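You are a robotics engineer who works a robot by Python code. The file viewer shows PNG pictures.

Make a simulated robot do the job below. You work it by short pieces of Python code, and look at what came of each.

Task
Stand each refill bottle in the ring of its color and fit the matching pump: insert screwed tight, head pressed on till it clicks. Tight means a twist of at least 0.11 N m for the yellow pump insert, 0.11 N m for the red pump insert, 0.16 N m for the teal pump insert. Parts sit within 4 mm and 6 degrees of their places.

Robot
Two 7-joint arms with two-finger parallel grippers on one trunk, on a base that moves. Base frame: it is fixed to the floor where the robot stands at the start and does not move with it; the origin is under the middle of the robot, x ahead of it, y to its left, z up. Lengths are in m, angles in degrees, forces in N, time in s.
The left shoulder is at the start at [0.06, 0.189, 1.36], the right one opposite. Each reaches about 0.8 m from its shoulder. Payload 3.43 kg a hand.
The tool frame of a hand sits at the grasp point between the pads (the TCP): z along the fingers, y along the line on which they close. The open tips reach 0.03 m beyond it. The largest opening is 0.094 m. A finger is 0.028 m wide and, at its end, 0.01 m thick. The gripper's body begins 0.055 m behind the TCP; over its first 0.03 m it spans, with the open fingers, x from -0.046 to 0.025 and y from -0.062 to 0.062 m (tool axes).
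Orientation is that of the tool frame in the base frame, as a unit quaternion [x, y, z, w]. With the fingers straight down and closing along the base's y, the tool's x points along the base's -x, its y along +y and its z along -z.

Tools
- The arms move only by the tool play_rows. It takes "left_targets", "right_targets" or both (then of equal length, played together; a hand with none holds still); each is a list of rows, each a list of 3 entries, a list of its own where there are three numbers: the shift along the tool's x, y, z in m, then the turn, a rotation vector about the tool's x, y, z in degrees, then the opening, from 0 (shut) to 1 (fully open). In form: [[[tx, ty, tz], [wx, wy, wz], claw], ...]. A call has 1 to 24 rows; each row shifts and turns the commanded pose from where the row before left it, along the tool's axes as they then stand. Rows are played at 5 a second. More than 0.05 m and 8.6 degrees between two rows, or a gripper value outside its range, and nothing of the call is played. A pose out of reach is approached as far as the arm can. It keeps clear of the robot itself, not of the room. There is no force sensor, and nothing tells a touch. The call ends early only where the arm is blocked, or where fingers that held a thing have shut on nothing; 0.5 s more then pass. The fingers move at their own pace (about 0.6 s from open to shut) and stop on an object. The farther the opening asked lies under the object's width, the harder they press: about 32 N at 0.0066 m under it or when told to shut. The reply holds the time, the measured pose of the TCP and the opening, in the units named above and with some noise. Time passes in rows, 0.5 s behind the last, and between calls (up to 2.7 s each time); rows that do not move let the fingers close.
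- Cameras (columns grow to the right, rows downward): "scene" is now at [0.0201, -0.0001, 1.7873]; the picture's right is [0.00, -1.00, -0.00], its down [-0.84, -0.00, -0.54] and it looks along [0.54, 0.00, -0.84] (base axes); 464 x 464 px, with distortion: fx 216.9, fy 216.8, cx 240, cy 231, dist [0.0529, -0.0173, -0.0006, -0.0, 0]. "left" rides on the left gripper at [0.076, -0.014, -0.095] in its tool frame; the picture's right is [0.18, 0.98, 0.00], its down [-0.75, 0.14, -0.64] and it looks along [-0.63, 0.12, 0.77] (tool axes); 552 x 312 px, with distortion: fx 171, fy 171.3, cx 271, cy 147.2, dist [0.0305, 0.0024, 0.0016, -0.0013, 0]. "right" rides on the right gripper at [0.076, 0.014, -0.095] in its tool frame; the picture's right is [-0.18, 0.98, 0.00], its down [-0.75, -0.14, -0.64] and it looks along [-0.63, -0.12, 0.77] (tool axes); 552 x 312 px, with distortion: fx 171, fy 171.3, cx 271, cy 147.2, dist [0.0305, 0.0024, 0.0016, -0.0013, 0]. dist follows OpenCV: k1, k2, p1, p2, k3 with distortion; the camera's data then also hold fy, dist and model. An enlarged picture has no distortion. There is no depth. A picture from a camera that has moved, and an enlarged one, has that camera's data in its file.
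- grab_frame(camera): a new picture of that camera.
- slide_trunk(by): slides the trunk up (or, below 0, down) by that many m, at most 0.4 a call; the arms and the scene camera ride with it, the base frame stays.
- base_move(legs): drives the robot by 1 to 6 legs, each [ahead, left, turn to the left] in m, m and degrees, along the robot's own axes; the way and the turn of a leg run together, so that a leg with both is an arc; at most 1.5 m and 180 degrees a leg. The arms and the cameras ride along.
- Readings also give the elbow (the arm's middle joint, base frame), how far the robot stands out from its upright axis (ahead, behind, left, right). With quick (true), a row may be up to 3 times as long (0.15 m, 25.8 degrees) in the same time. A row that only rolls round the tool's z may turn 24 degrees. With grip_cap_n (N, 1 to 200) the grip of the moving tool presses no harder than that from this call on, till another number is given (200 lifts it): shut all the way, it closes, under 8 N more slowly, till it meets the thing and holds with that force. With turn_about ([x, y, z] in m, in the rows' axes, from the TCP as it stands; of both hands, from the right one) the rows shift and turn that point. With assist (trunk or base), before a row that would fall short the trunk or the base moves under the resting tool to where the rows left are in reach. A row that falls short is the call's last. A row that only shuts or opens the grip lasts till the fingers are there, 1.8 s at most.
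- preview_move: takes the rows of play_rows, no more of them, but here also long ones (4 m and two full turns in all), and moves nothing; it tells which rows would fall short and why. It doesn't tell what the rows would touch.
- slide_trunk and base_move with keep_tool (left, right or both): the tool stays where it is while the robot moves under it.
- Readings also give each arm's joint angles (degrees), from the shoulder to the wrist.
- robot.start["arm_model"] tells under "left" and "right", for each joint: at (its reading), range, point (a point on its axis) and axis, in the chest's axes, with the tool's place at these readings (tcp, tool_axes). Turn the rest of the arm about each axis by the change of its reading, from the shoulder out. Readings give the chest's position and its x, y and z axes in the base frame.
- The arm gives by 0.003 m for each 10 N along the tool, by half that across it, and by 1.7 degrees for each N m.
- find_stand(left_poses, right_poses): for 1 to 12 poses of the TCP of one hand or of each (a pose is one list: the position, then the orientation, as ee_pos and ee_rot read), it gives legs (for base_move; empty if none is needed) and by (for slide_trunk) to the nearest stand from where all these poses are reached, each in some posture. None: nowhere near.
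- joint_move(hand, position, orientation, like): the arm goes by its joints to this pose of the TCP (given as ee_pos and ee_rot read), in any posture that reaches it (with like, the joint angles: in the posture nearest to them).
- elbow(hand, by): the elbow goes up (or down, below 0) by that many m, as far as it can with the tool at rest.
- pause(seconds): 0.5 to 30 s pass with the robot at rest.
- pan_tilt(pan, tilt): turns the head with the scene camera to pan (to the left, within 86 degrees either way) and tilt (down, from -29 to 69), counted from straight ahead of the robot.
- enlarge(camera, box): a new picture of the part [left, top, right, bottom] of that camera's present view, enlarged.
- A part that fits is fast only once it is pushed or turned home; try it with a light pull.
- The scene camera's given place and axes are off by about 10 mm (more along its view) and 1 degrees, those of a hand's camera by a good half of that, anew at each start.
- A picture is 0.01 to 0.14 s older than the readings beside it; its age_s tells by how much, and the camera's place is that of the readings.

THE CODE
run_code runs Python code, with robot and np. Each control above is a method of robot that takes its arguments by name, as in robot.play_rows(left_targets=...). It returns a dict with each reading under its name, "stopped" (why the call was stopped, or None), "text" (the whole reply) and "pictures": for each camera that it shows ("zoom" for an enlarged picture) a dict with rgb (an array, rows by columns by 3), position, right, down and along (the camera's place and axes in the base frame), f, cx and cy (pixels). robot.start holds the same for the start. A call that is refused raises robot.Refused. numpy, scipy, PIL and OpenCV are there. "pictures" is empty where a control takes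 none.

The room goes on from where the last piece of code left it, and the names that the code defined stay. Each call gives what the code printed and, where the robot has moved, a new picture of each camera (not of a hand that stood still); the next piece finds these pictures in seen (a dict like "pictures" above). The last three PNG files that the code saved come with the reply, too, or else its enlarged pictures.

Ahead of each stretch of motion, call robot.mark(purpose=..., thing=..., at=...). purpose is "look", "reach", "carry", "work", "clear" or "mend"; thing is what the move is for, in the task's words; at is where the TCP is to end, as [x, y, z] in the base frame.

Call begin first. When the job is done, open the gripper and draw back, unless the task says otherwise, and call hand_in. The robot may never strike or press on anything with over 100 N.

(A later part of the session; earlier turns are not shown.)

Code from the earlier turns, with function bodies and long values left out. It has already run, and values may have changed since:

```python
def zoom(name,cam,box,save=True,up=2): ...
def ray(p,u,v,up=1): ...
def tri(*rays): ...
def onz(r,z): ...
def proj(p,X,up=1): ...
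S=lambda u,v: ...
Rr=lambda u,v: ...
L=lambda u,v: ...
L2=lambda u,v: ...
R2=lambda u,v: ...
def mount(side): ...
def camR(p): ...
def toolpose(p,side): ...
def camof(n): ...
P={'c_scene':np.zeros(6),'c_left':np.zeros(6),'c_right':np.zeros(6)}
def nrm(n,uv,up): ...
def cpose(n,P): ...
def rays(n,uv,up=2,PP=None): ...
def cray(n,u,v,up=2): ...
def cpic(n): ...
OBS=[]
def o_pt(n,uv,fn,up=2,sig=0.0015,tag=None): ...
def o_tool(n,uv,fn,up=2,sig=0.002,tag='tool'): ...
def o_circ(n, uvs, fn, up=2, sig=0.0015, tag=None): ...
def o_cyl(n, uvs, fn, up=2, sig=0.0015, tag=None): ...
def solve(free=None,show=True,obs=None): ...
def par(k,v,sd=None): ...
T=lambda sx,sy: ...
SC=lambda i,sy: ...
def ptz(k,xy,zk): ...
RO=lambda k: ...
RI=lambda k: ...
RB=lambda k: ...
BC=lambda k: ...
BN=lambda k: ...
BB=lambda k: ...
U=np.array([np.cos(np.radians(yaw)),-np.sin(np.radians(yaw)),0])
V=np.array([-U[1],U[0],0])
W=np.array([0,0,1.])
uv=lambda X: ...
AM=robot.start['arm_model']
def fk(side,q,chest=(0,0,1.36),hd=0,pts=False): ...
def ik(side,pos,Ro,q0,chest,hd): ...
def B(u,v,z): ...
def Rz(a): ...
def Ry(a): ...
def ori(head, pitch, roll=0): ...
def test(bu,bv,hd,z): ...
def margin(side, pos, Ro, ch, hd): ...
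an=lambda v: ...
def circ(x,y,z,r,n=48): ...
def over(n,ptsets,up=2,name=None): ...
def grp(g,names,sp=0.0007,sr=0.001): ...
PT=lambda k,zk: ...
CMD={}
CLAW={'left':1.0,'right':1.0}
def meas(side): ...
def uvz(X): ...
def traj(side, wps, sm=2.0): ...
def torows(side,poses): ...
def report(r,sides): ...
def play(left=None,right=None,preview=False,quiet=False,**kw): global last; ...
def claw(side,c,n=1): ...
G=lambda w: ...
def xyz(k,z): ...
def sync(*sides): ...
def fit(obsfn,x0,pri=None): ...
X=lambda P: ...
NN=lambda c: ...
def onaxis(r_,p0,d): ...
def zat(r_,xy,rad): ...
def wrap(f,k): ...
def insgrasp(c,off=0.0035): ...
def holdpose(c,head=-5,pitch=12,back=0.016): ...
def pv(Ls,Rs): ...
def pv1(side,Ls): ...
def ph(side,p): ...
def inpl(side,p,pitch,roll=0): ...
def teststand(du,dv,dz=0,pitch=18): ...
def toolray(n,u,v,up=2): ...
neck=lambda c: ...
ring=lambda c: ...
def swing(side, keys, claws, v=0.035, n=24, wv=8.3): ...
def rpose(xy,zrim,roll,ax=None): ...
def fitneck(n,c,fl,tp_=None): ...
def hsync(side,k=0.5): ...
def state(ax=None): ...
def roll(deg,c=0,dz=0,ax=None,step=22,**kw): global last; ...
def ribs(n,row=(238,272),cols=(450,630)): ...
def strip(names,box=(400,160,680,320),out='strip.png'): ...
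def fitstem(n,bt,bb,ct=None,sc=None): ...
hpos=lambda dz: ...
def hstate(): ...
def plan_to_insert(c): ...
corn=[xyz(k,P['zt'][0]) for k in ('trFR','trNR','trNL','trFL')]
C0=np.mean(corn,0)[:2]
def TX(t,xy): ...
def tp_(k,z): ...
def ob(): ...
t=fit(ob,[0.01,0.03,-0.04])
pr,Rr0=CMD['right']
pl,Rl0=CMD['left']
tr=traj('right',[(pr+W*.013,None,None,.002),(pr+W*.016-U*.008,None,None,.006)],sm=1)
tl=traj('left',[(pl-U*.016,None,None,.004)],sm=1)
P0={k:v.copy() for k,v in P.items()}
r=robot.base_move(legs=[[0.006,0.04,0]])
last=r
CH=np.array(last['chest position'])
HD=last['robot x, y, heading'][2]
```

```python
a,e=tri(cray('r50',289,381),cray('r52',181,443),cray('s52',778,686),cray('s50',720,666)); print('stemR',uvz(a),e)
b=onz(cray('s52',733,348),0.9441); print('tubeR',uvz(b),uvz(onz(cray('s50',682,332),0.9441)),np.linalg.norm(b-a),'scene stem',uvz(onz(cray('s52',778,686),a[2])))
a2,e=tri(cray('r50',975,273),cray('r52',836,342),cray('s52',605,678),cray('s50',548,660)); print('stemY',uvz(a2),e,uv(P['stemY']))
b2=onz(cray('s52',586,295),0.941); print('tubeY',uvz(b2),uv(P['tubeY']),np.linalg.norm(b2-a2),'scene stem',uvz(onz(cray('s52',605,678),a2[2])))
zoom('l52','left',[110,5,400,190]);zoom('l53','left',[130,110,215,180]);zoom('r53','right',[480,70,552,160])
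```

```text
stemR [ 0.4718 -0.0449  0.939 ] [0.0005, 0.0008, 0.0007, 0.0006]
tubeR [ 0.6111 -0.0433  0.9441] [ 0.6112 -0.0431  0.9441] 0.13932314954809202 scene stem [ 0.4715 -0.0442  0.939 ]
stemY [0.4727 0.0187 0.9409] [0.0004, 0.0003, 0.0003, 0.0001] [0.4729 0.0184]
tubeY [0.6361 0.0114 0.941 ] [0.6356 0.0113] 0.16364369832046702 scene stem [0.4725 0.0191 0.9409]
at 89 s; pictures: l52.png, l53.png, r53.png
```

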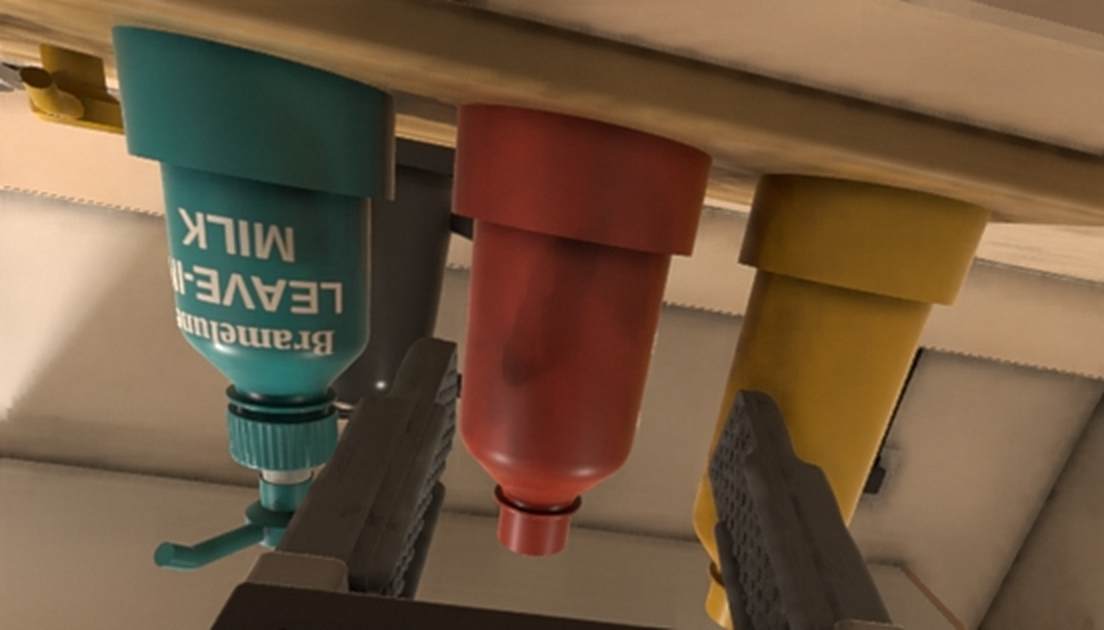

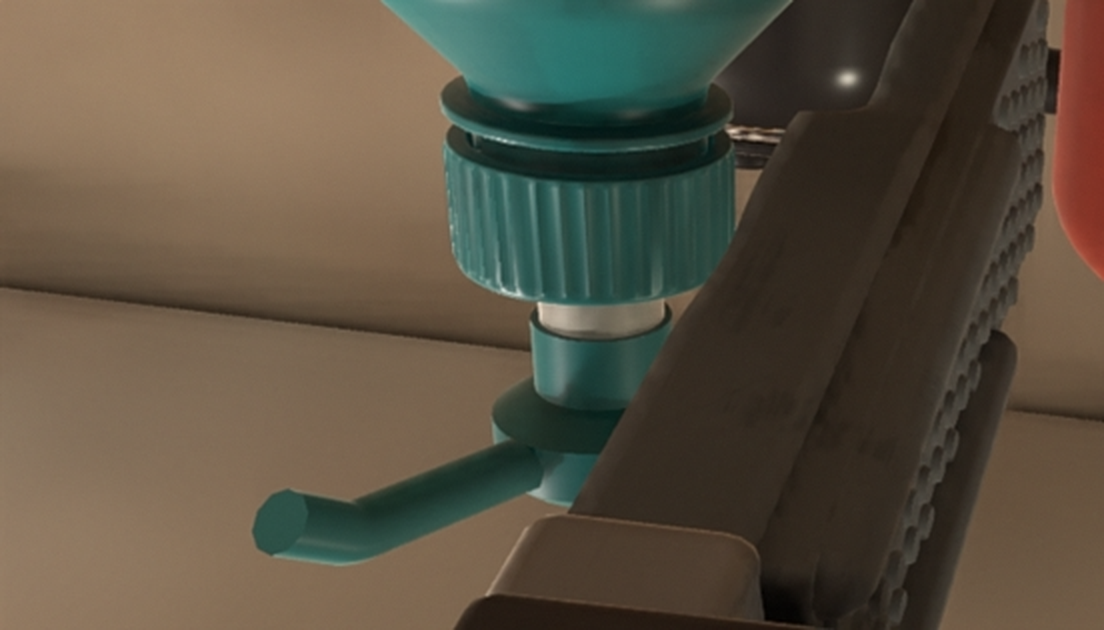

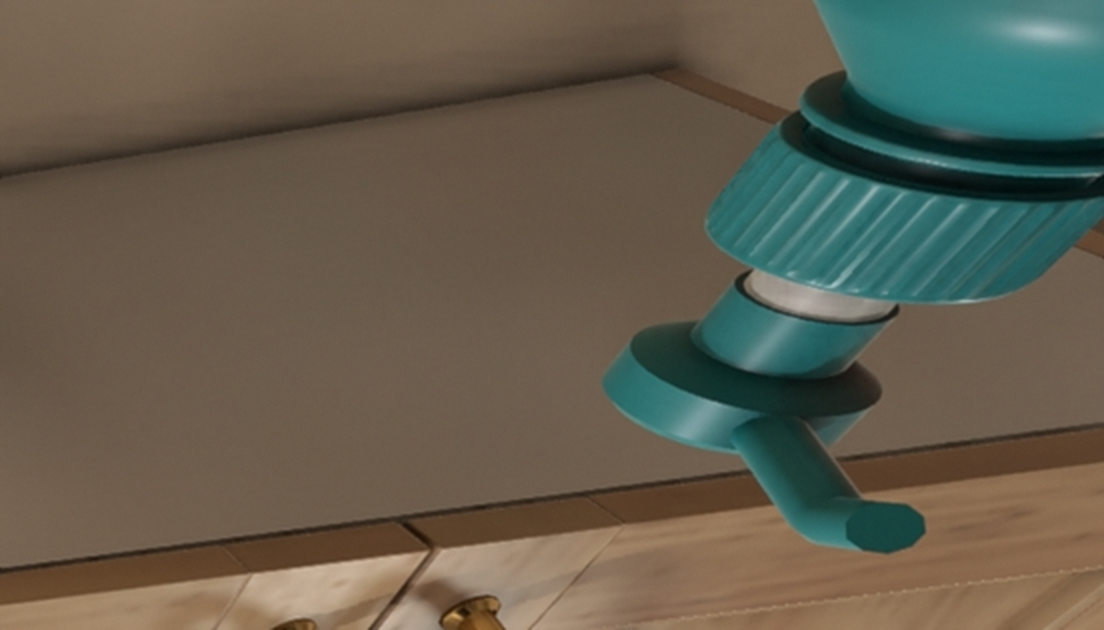

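```python
P['stemR']=a[:2].copy();P['zstemR']=np.array([0.9387]);P['tubeR']=(b-V*0.0005)[:2]
P['stemY']=a2[:2].copy();P['zstemY']=np.array([0.9403]);P['tubeY']=b2[:2].copy();P['ztubeY']=np.array([0.9412])
def ob():
    f=lambda P:np.r_[P['_x'],P['bR'][2]]
    o_cyl('l52',[(473,235),(461,410),(668,265),(637,430)],f,sig=.003);o_cyl('l50',[(583,235),(557,395),(755,265),(733,350)],f,sig=.003)
x=fit(ob,P['gR'][:2],[.002,.002]); print(uv(x),uv(P['gR'])); P['nR']=x
def insgrasp(c,off=0.003):
    a=xyz('stem'+c,P['zstem'+c][0]);b=xyz('tube'+c,P['ztube'+c][0]);d=(b-a)/np.linalg.norm(b-a);e=uv(d)
    return a+0.0015*d+W*off,ori(np.degrees(np.arctan2(e[1],e[0])),-np.degrees(np.arcsin(d[2])))
# guard against rows that start from a stale grip value
_play=play
def play(left=None,right=None,jump=False,**kw):
    for s_,v in (('left',left),('right',right)):
        if v and len(v)>2 and not kw.get('preview'):
            assert abs(v[0][2]-CLAW[s_])<0.08 and np.linalg.norm(v[0][0]-CMD[s_][0])<0.02,('stale start',s_)
    return _play(left=left,right=right,**kw)
sync('left','right')
gp,go=insgrasp('R'); hp,ho=holdpose('R',-2.5,16); print(uvz(gp),uvz(hp),uvz(CMD['left'][0]),uvz(CMD['right'][0]))
tl=traj('left',[(hp-ho[:,2]*.036,ho,G(.07),.01),(hp,ho,G(.07),.01)],sm=1.5)
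tr=traj('right',[(gp-go[:,2]*.026+W*.01,go,G(.046),.01),(gp-go[:,2]*.012+W*.002,go,G(.045),.009),(gp,go,G(.043),.008)],sm=1.5)
r=play(left=tl,right=tr,preview=True); assert 'every row' in r['text']
robot.mark(purpose='reach',thing='red pump insert',at=gp.tolist())
r=play(left=tl,right=tr)
zoom('l54','left',[180,30,360,190]);zoom('s54','scene',[250,225,328,303])
```

```text
_x [0.5868 0.1457] +- [1.2 0.3]
rms 0.8343745940943972
[0.5163 0.3146] [0.5188 0.3143]
[ 0.4733 -0.0448  0.9418] [0.5009 0.3152 0.9894] [0.451  0.3251 0.997 ] [ 0.4404 -0.0321  0.9673]
every row is in reach
left t 90.7 cmd [0.5009 0.3152 0.9894] cam-cmd mm [-0.3 -1.6  1.5] read-cmd [ 0.9 -2.2  0.8] rot [ 0.19 -0.12  0.23] gap 0.0707 q [-28.8, 78.2, 50.7, 70.6, 24.8, -91.8, 8.2]
right t 90.7 cmd [ 0.4733 -0.0448  0.9418] cam-cmd mm [ 0.1 -1.7 -0.8] read-cmd [ 0.5 -1.5  0.5] rot [ 0.   -0.3  -0.03] gap 0.0425 q [32.9, 104.8, 61.3, 20.4, -32.9, -98.1, -3.6]
at 91 s; pictures: scene, right, left, l54.png, s54.png
```

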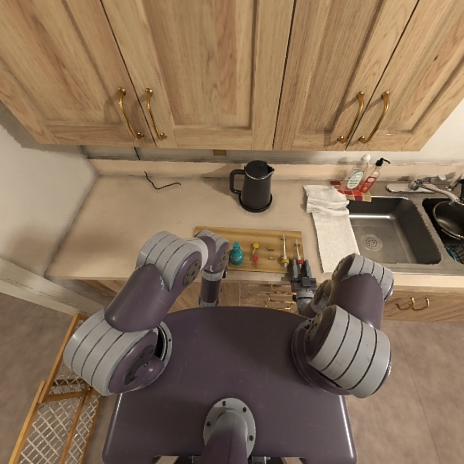

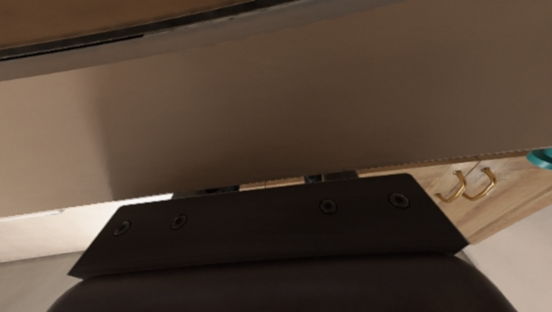

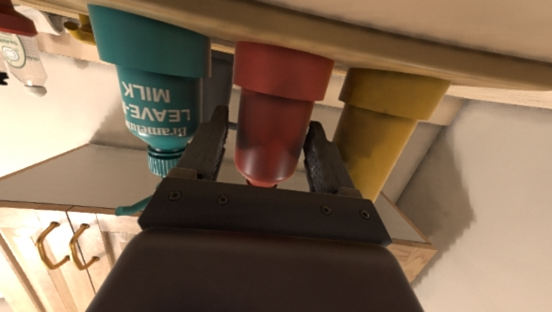

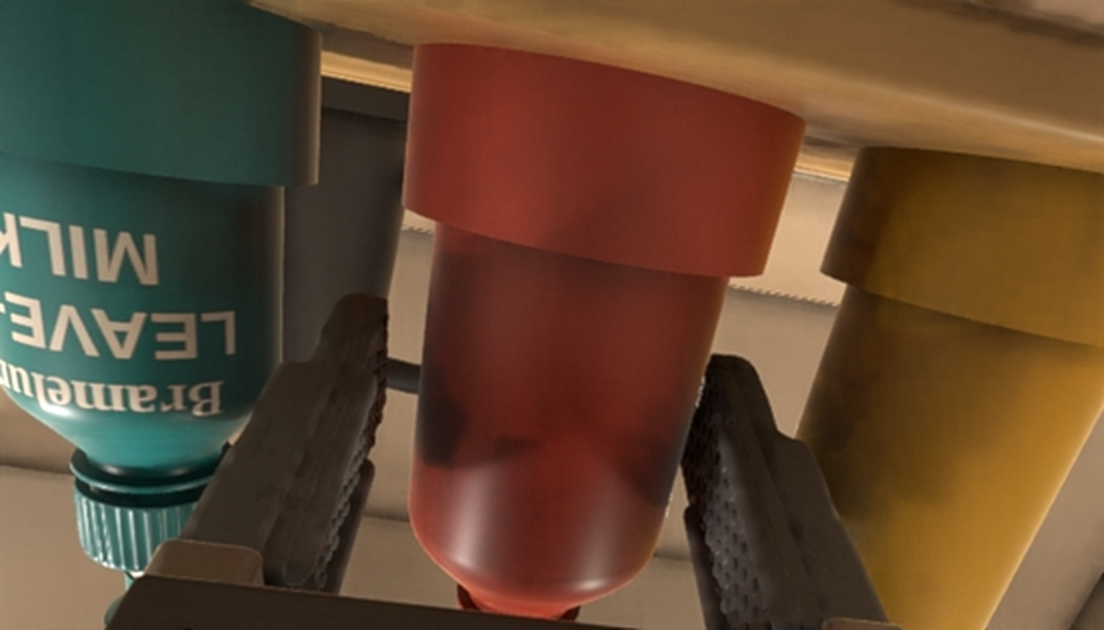

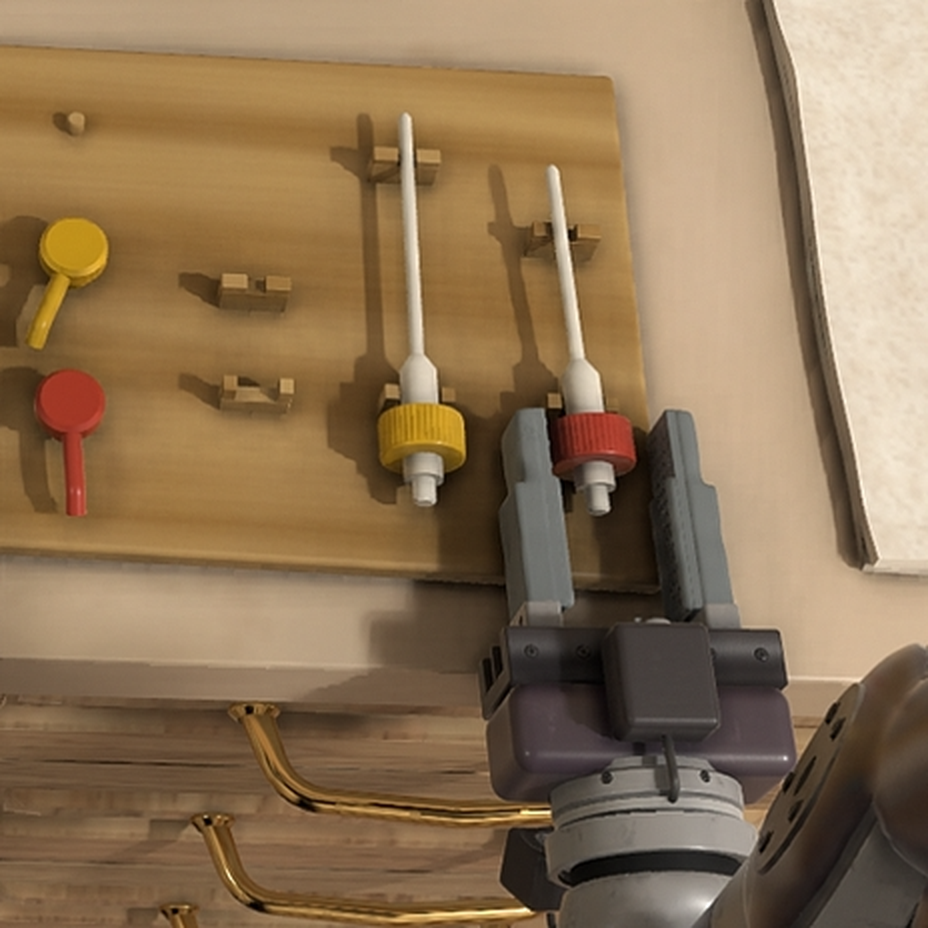

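```python
hsync('right')
r=play(right=[(gp,go,G(.039)),(gp,go,0)],grip_cap_n=15)
assert 0.028<r['right_finger_gap']<0.032
p0,R0=CMD['right']; pa=p0+W*.025; top=xyz('nR',P['bR'][3]+0.139+0.012)
dh0=0.6-ph('right',pa)
w=[(pa,R0,0,.014)]+swing('right',[(0,pa,-2,0,dh0),(.18,B(.48,-.02,1.05),18,0,0),(.55,B(.495,.10,1.20),65,-42,0),(.8,B(.508,.22,1.232),88,-68,0),(.95,top+W*.012,90,-82,0),(1,top,90,-86,0)],[0]*6,v=.04,n=30,wv=8.45)
tr=traj('right',w); print(len(tr))
for p_,R_,_ in tr: print(uvz(p_),'tip',uvz(p_+R_[:,2]*.139),'cam',uvz(p_+R_@[.085,.014,-.1]))
r=play(right=tr,preview=True)
```

```text
right t 92.2 cmd [ 0.4733 -0.0448  0.9418] cam-cmd mm [ 0.5 -1.3  1.2] read-cmd [ 0.2 -1.1  0.5] rot [-0.18 -0.03  0.03] gap 0.03 q [32.8, 104.3, 61.8, 20.7, -33.1, -98.1, -3.9]
25
[ 0.4733 -0.0448  0.9452] tip [ 0.6122 -0.0438  0.9507] cam [ 0.3767 -0.0316  0.8562]
[ 0.4734 -0.0448  0.9549] tip [ 0.6123 -0.0438  0.9603] cam [ 0.3767 -0.0314  0.866 ]
[ 0.4741 -0.042   0.9732] tip [ 0.6131 -0.0437  0.973 ] cam [ 0.3741 -0.0267  0.8884]
[ 0.4759 -0.0352  0.9991] tip [ 0.614  -0.0437  0.9852] cam [ 0.369  -0.0145  0.9245]
[ 0.4783 -0.0259  1.0285] tip [ 0.6128 -0.0422  0.9974] cam [0.3643 0.0017 0.9679]
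[ 0.4805 -0.0143  1.054 ] tip [ 0.6101 -0.0328  1.0074] cam [0.3603 0.0132 1.007 ]
[ 0.4824 -0.0008  1.0739] tip [ 0.607  -0.0156  1.0142] cam [0.3565 0.0181 1.0392]
[0.4841 0.0128 1.091 ] tip [0.6031 0.0033 1.0198] cam [0.3543 0.0199 1.0682]
[0.4858 0.0262 1.1078] tip [0.598  0.0216 1.0259] cam [0.3543 0.0214 1.0975]
[0.4874 0.0395 1.1244] tip [0.5919 0.0392 1.0327] cam [0.3565 0.0229 1.127 ]
[0.4891 0.0527 1.1409] tip [0.5848 0.0559 1.0402] cam [0.3611 0.0246 1.1564]
[0.4907 0.0658 1.1573] tip [0.5769 0.0718 1.0484] cam [0.3678 0.0269 1.1856]
[0.4924 0.0789 1.1736] tip [0.5682 0.0869 1.0574] cam [0.3768 0.0298 1.2144]
[0.494  0.0925 1.1889] tip [0.5593 0.1018 1.0665] cam [0.3879 0.0343 1.2414]
[0.4959 0.1086 1.2003] tip [0.551  0.1188 1.0731] cam [0.4009 0.0418 1.2631]
[0.498  0.1276 1.2073] tip [0.5437 0.1384 1.0765] cam [0.4157 0.0531 1.2787]
[0.5002 0.1478 1.2127] tip [0.5367 0.1583 1.079 ] cam [0.4319 0.067  1.2917]
[0.5024 0.1681 1.2182] tip [0.5296 0.1775 1.0822] cam [0.4492 0.083  1.3039]
[0.5046 0.1887 1.2237] tip [0.5226 0.1959 1.086 ] cam [0.4674 0.1012 1.3152]
[0.5069 0.2102 1.2283] tip [0.5163 0.2146 1.0897] cam [0.486  0.1222 1.3244]
[0.5094 0.2361 1.2282] tip [0.5136 0.2383 1.0893] cam [0.5035 0.1485 1.3267]
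[0.5121 0.2668 1.2232] tip [0.5142 0.268  1.0842] cam [0.5197 0.1802 1.3226]
[0.5147 0.2958 1.2154] tip [0.5155 0.2964 1.0764] cam [0.5352 0.2119 1.3152]
[0.5161 0.3118 1.2069] tip [0.5162 0.3119 1.0679] cam [0.5453 0.2307 1.3069]
[0.5163 0.3146 1.2023] tip [0.5163 0.3146 1.0633] cam [0.5485 0.2347 1.3023]
every row is in reach
at 92 s; pictures: scene, right
```

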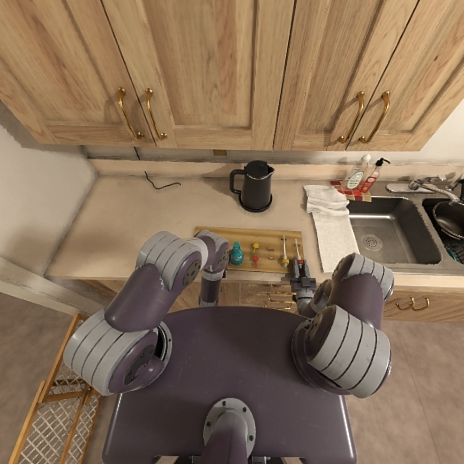

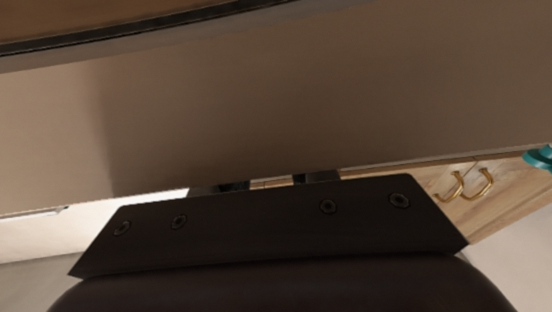

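```python
def maxrot(side,t_): return max(np.linalg.norm(r_[1]) for r_ in torows(side,t_))
t2=tr[:23]+[tr[-1]]; print(maxrot('right',t2))
if maxrot('right',t2)>8.58: t2=tr[:24]
robot.mark(purpose='carry',thing='red pump insert',at=xyz('nR',P['bR'][3]+.022).tolist())
r=play(right=t2); report(r,['left'])
zoom('r55','right',[235,50,305,145]);zoom('l55','left',[180,30,360,190]);zoom('r56','right',[200,0,380,130])
```

```text
8.121062543165149
right t 98.0 cmd [0.5163 0.3146 1.2023] cam-cmd mm [ 1.5 -0.2  0.4] read-cmd [ 1.9 -1.  -0.1] rot [ 0.18  0.13 -0.16] gap 0.03 q [-34.9, 37.4, 27.1, 69.8, 0.2, 45.6, -85.8]
left t 98.0 cmd [0.5009 0.3152 0.9894] cam-cmd mm [-0.8 -0.   2.4] read-cmd [ 0.7 -1.1  1.8] rot [ 0.15 -0.2   0.14] gap 0.0707 q [-28.8, 78.2, 50.8, 70.7, 24.8, -91.8, 8.3]
at 98 s; pictures: scene, right, r55.png, l55.png, r56.png
```

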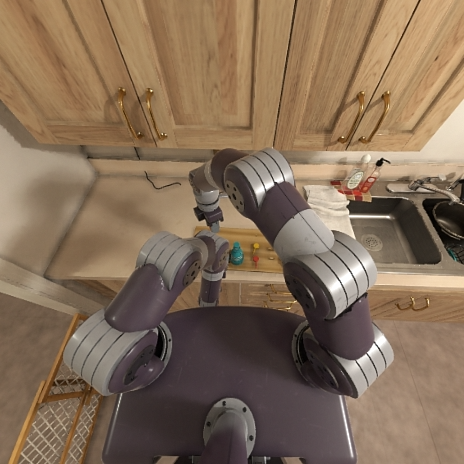

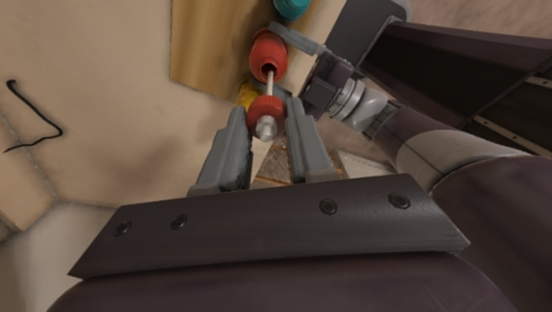

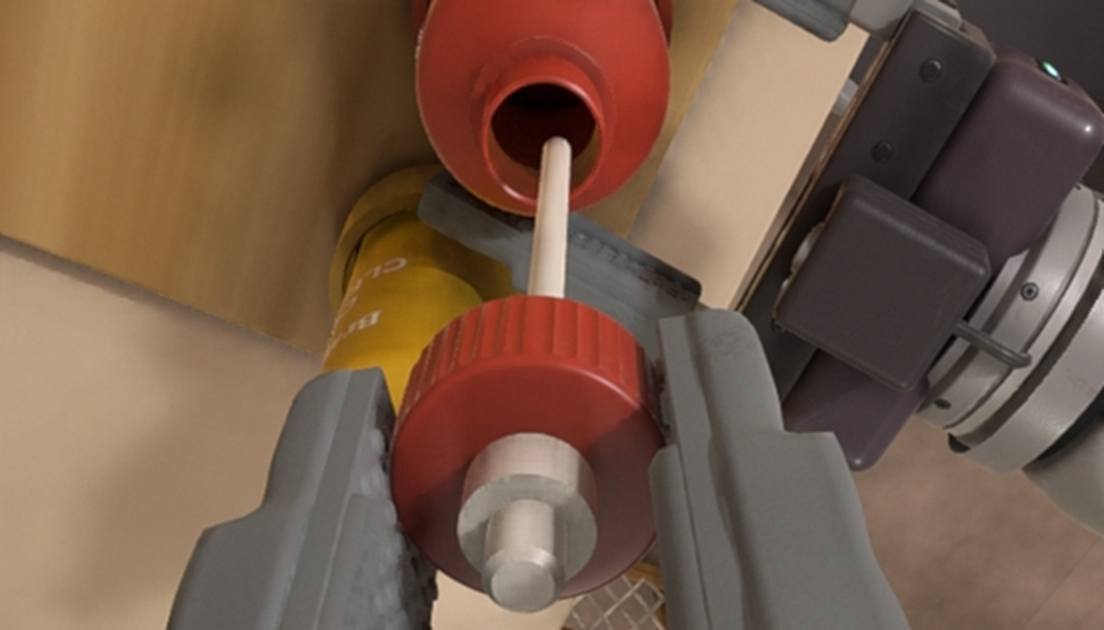

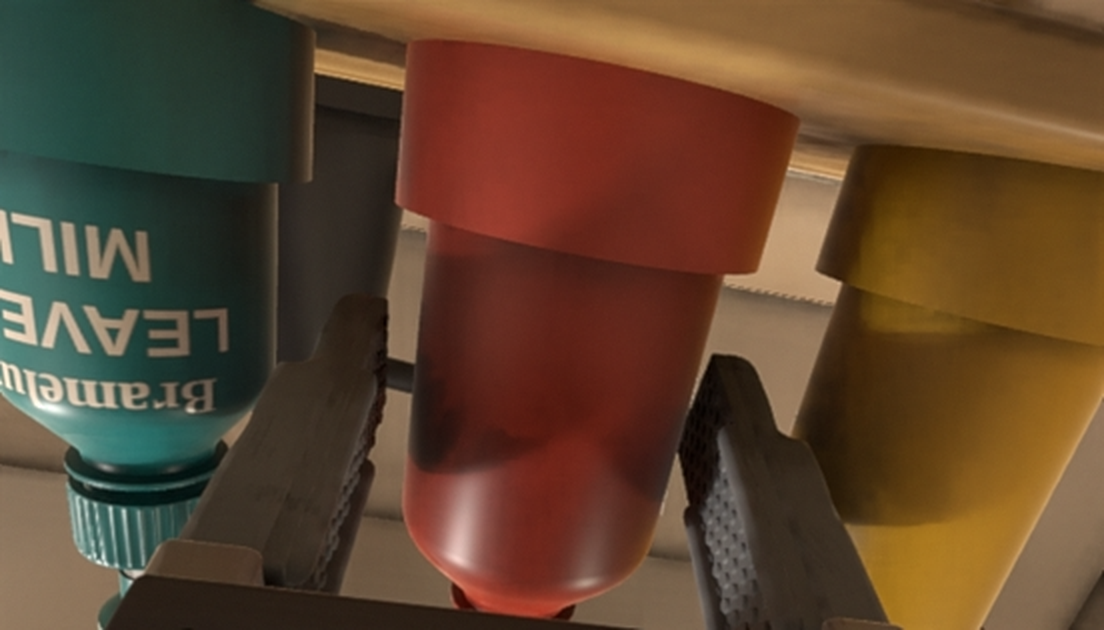

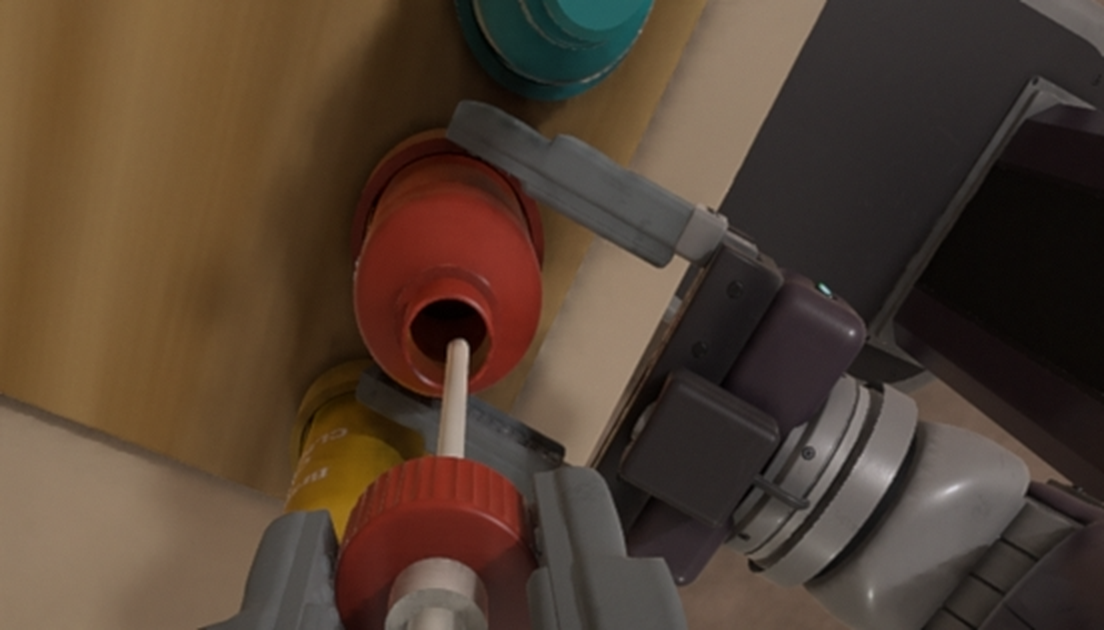

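```python
s0=onz(toolray('r55',521,585),-0.002); s1=onz(toolray('r55',557,147),0.135); print('stem',s0,'tip',s1,'tilt',np.degrees((s1-s0)[:2]/0.137))
def ob(): o_circ('r55',[(482,140),(606,138),(546,75),(530,203)],lambda P:np.r_[P['_x'],0.0124],sig=.001)
xn=fit(ob,[*P['nR'],P['bR'][3]],[.005,.005,.0005]); print('neck',uvz(xn))
pl,Rl=meas('left'); print('bottle in left tool',(Rl.T@(np.r_[xn[:2],0.985]-pl)).round(4))
AX=s0+(s1-s0)*0.033/0.137; print('AX',AX)
```

```text
stem [ 0.0039 -0.0008 -0.002 ] tip [0.0025 0.0032 0.135 ] tilt [-0.58550432  1.67286947]
_x [0.5876 0.1465 1.0513] +- [0.2 0.2 0.5]
rms 0.14635463811876284
neck [0.5169 0.3156 1.0513]
bottle in left tool [0.002  0.0011 0.0179]
AX [0.00356277 0.0001635  0.031     ]
at 98 s; pictures: none, as the robot has not moved
```

```python
P['nR']=xn[:2].copy(); ztop=P['bR'][3]; hsync('right')
tr=traj('right',[(*rpose(P['nR'],ztop+.10,-100),0,.012),(*rpose(P['nR'],ztop+.022,-163),0,.015),(*rpose(P['nR'],ztop+.012,-163),0,.01)],sm=1.5)
pl=CMD['left'][0]+V*0.0006-W*0.001
tl=[(pl,CMD['left'][1],G(.067)),(pl,CMD['left'][1],G(.064))]+[(pl,CMD['left'][1],G(.064))]*4+[(pl,CMD['left'][1],0)]
r=play(left=tl,right=tr)
zoom('r57','right',[235,70,305,150]);zoom('l57','left',[180,30,360,190])
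```

```text
left t 101.3 cmd [0.5009 0.3158 0.9884] cam-cmd mm [ 1.4 -1.3  1.7] read-cmd [ 1.  -0.9  1.2] rot [-0.04  0.14  0.21] gap 0.0566 q [-28.4, 78.3, 50.7, 70.5, 24.4, -91.7, 8.2]
right t 101.3 cmd [0.5134 0.3147 1.0943] cam-cmd mm [ 0.9  0.  -1.1] read-cmd [ 1.1 -0.6 -0.7] rot [-0.19  0.23 -0.16] gap 0.03 q [-35.3, 50.9, 30.0, 63.8, -0.1, 35.6, -162.3]
at 101 s; pictures: scene, right, left, r57.png, l57.png
```

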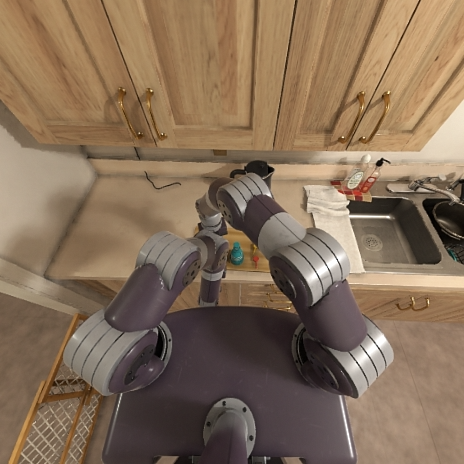

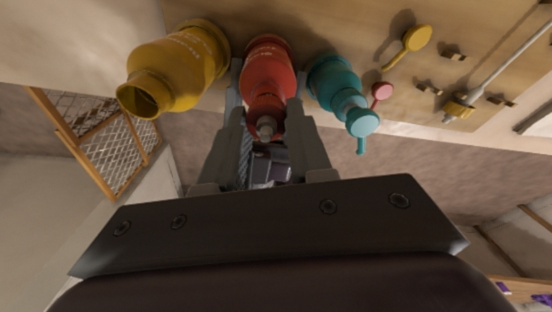

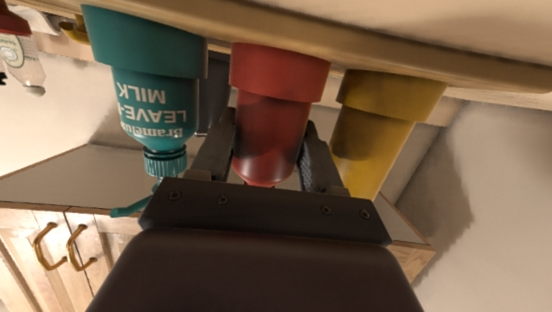

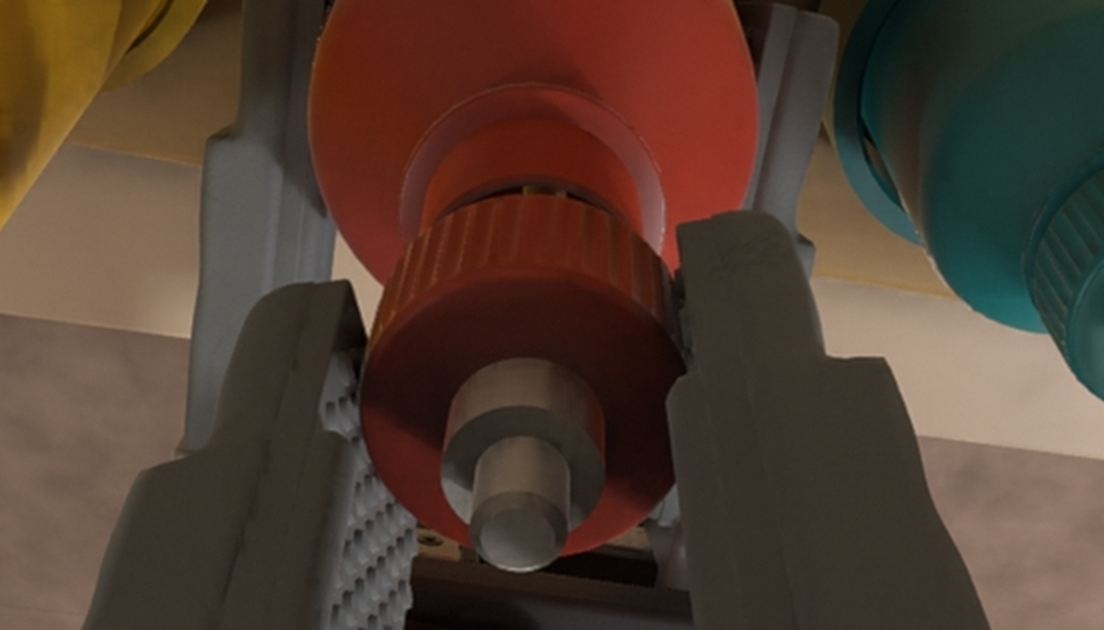

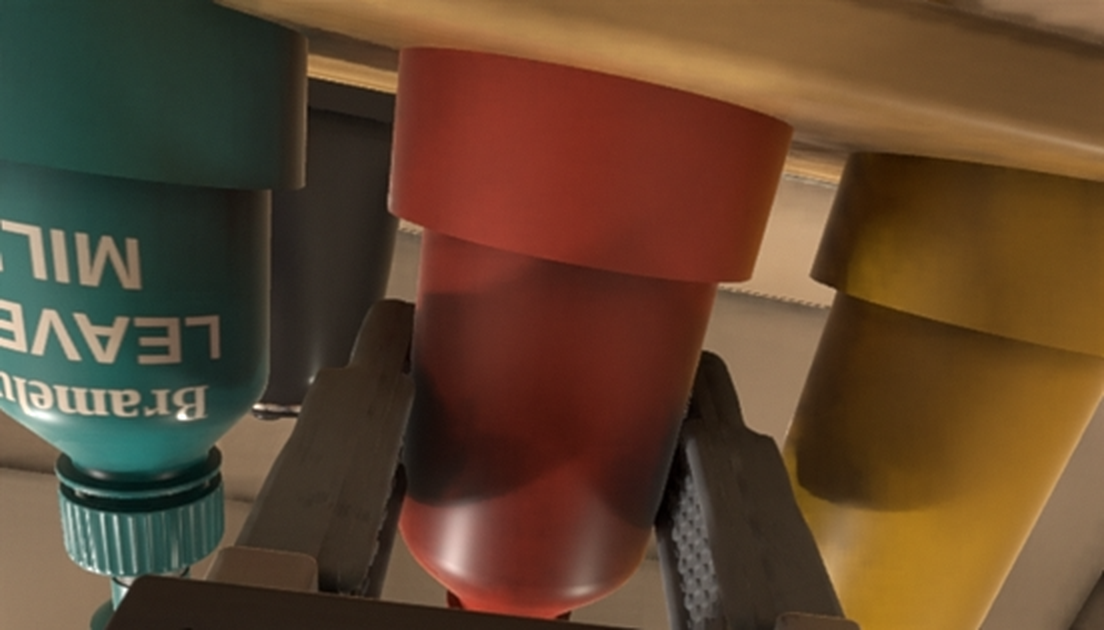

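```python
xn=fitneck('r57','R',[(400,215),(666,212),(535,83),(440,120),(630,123)],[(535,174)])
tp,Rt=meas('right'); e=Rt.T@(xn-tp)-AX; print('neck',uvz(xn),'neck-collar in tool',e.round(4))
assert np.linalg.norm(e[:2])<0.003
NXY=xn[:2].copy(); ztop=P['bR'][3]; hsync('right')
tr=traj('right',[(*rpose(NXY,ztop+.004,-163),0,.005),(*rpose(NXY,ztop-.012,-163),0,.003)],sm=1)
r=play(right=tr); state(); report(r,['left'])
zoom('r58','right',[235,70,305,150])
```

```text
_x [0.5884 0.1461 1.0513] +- [0.2 0.1 0.6]
rms 0.42299218916247977
neck [0.5177 0.3155 1.0513] neck-collar in tool [0.0001 0.     0.0108]
right t 103.0 cmd [0.5143 0.3145 1.0703] cam-cmd mm [-1.  -0.8  4.3] read-cmd [-0.9  0.1  3.4] rot [ 0.02  0.32 -0.13] gap 0.0299 q [-35.1, 54.1, 30.0, 61.8, 0.3, 34.3, -162.8]
part - neck top, mm [-1.1 -0.8 -7.8]
left t 103.0 cmd [0.5009 0.3158 0.9884] cam-cmd mm [ 1.5 -1.2  1.4] read-cmd [ 1.1 -0.9  1. ] rot [-0.11  0.15  0.2 ] gap 0.0566 q [-28.2, 78.5, 50.6, 70.3, 24.2, -91.5, 8.2]
at 103 s; pictures: scene, right, r58.png
```

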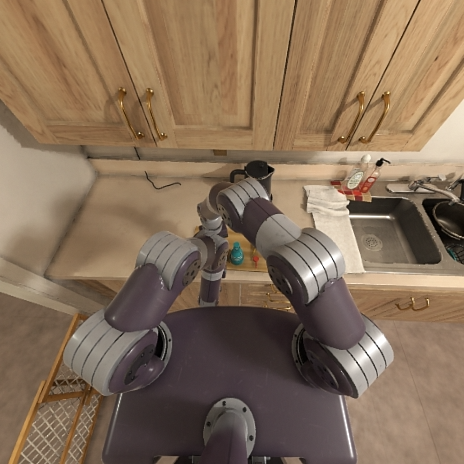

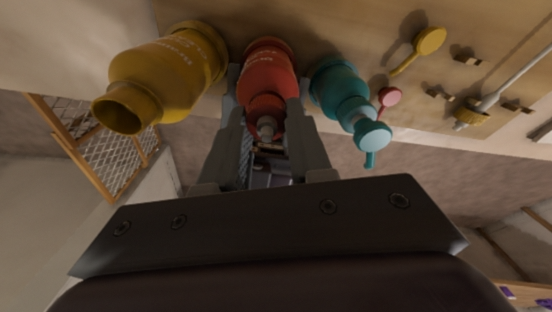

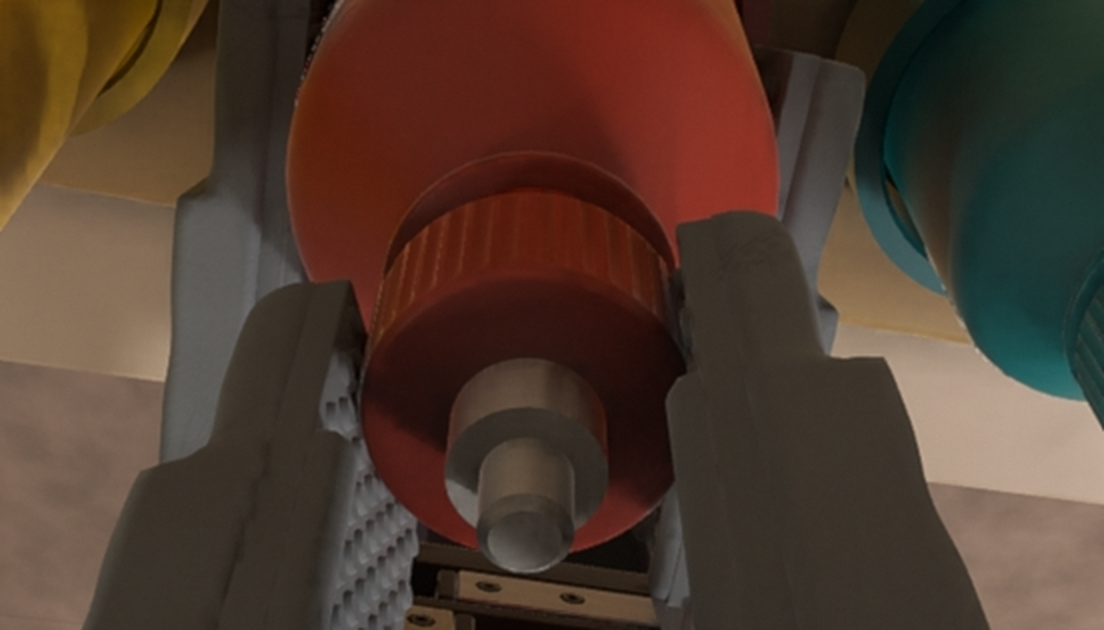

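```python
robot.mark(purpose='work',thing='red pump insert',at=CMD['right'][0].tolist())
AX=np.array([0.0036,0,0.031])
r=roll(328); state(); report(r,['left'])
zoom('r59','right',[235,70,305,150]); strip(['r58','r59'],box=(400,140,680,300))
```

```text
right t 106.6 cmd [0.5154 0.3129 1.0703] cam-cmd mm [ 0.7 -2.1  2.1] read-cmd [-1.  -1.3  0.4] rot [ 0.06  0.01 -0.01] gap 0.0299 q [-35.0, 54.1, 29.8, 62.6, 0.1, 33.2, 165.2]
part - neck top, mm [ 0.7 -1.9 -9.9]
left t 106.6 cmd [0.5009 0.3158 0.9884] cam-cmd mm [ 0.5 -0.1  1. ] read-cmd [ 0.9 -0.9  1. ] rot [ 0.02 -0.11  0.05] gap 0.0566 q [-28.4, 78.6, 50.7, 70.3, 24.4, -91.9, 8.2]
at 107 s; pictures: scene, right, r59.png, strip.png
```

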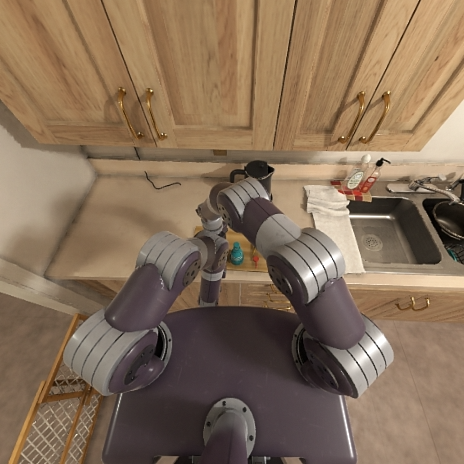

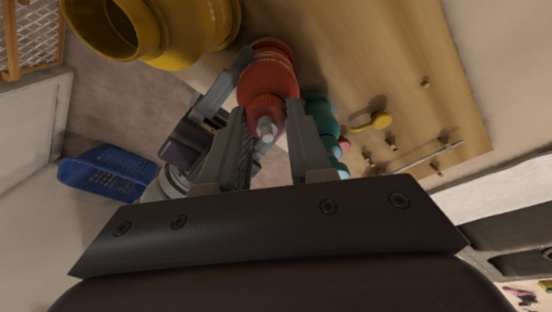

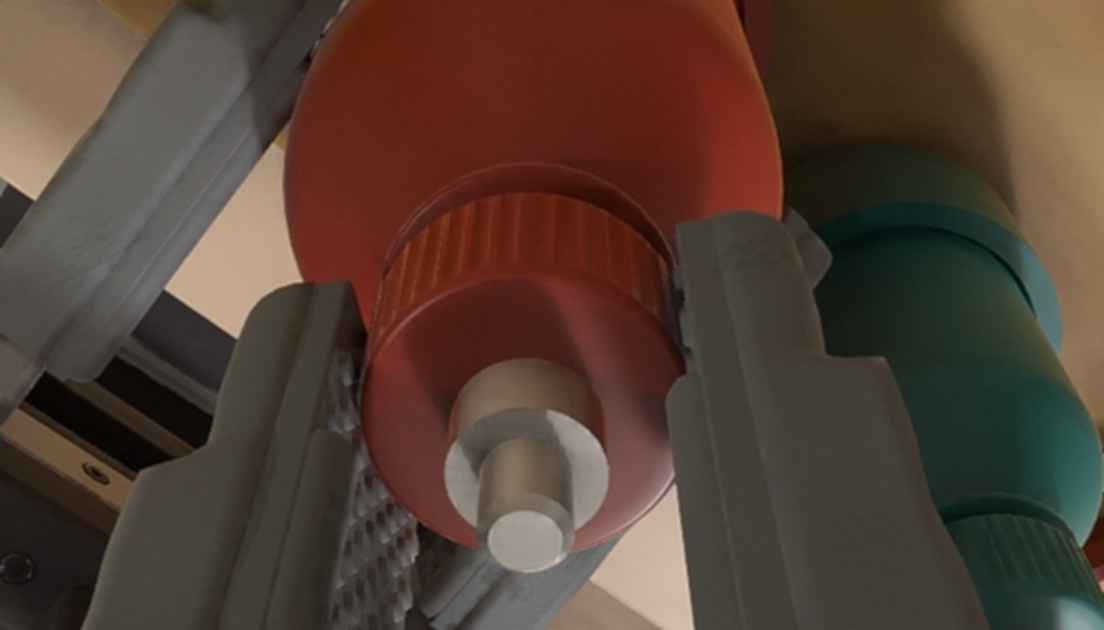

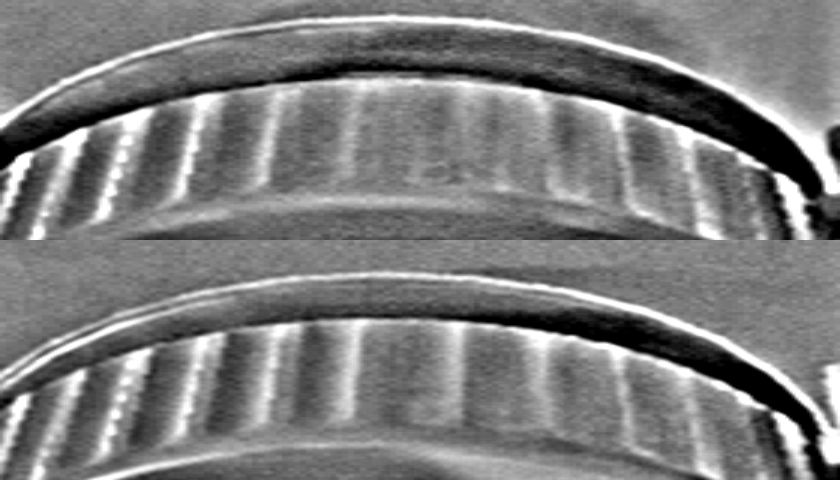

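```python
r=play(right=claw('right',G(.041)))
r=roll(-328,c=G(.041),step=23.5)
r=play(right=claw('right',0),grip_cap_n=15)
state(); zoom('r60','right',[235,70,305,150])
r=roll(225,dz=0.0018)
state(); report(r,['left'])
zoom('r61','right',[235,70,305,150]); strip(['r60','r61'],box=(400,140,680,300))
```

```text
right t 107.2 cmd [0.5154 0.3129 1.0703] cam-cmd mm [-2.8 -1.9 -0.2] read-cmd [-1.4 -2.6  0.2] rot [ 0.07  0.22 -0.09] gap 0.0406 q [-34.9, 54.3, 29.9, 62.5, 0.1, 33.2, 165.1]
right t 110.7 cmd [0.5143 0.3145 1.0703] cam-cmd mm [ 0.4 -1.   1.4] read-cmd [ 0.4 -0.5  0.6] rot [0.06 0.26 0.51] gap 0.0406 q [-35.1, 54.9, 28.9, 62.7, 0.2, 33.6, -163.1]
right t 111.7 cmd [0.5143 0.3145 1.0703] cam-cmd mm [ 0.2 -0.3  1.4] read-cmd [ 0.2 -1.8  1. ] rot [-0.2   0.14  0.04] gap 0.0299 q [-35.3, 54.9, 29.0, 62.7, -0.2, 33.4, -162.4]
part - neck top, mm [  0.1  -0.3 -10.6]
right t 114.8 cmd [0.5209 0.3141 1.0685] cam-cmd mm [-1.6  0.2  1.1] read-cmd [ 0.5 -0.4 -1.2] rot [-0.19 -0.09  0.44] gap 0.0298 q [-34.7, 56.2, 27.9, 61.6, -0.3, 34.1, 61.8]
part - neck top, mm [ -1.6   0.2 -12.7]
left t 114.8 cmd [0.5009 0.3158 0.9884] cam-cmd mm [0.7 0.3 0.4] read-cmd [ 0.8 -1.1  1.1] rot [-0.15  0.24 -0.36] gap 0.0566 q [-28.0, 78.3, 50.8, 70.5, 23.4, -91.9, 8.1]
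at 115 s; pictures: scene, right, r60.png, r61.png, strip.png
```

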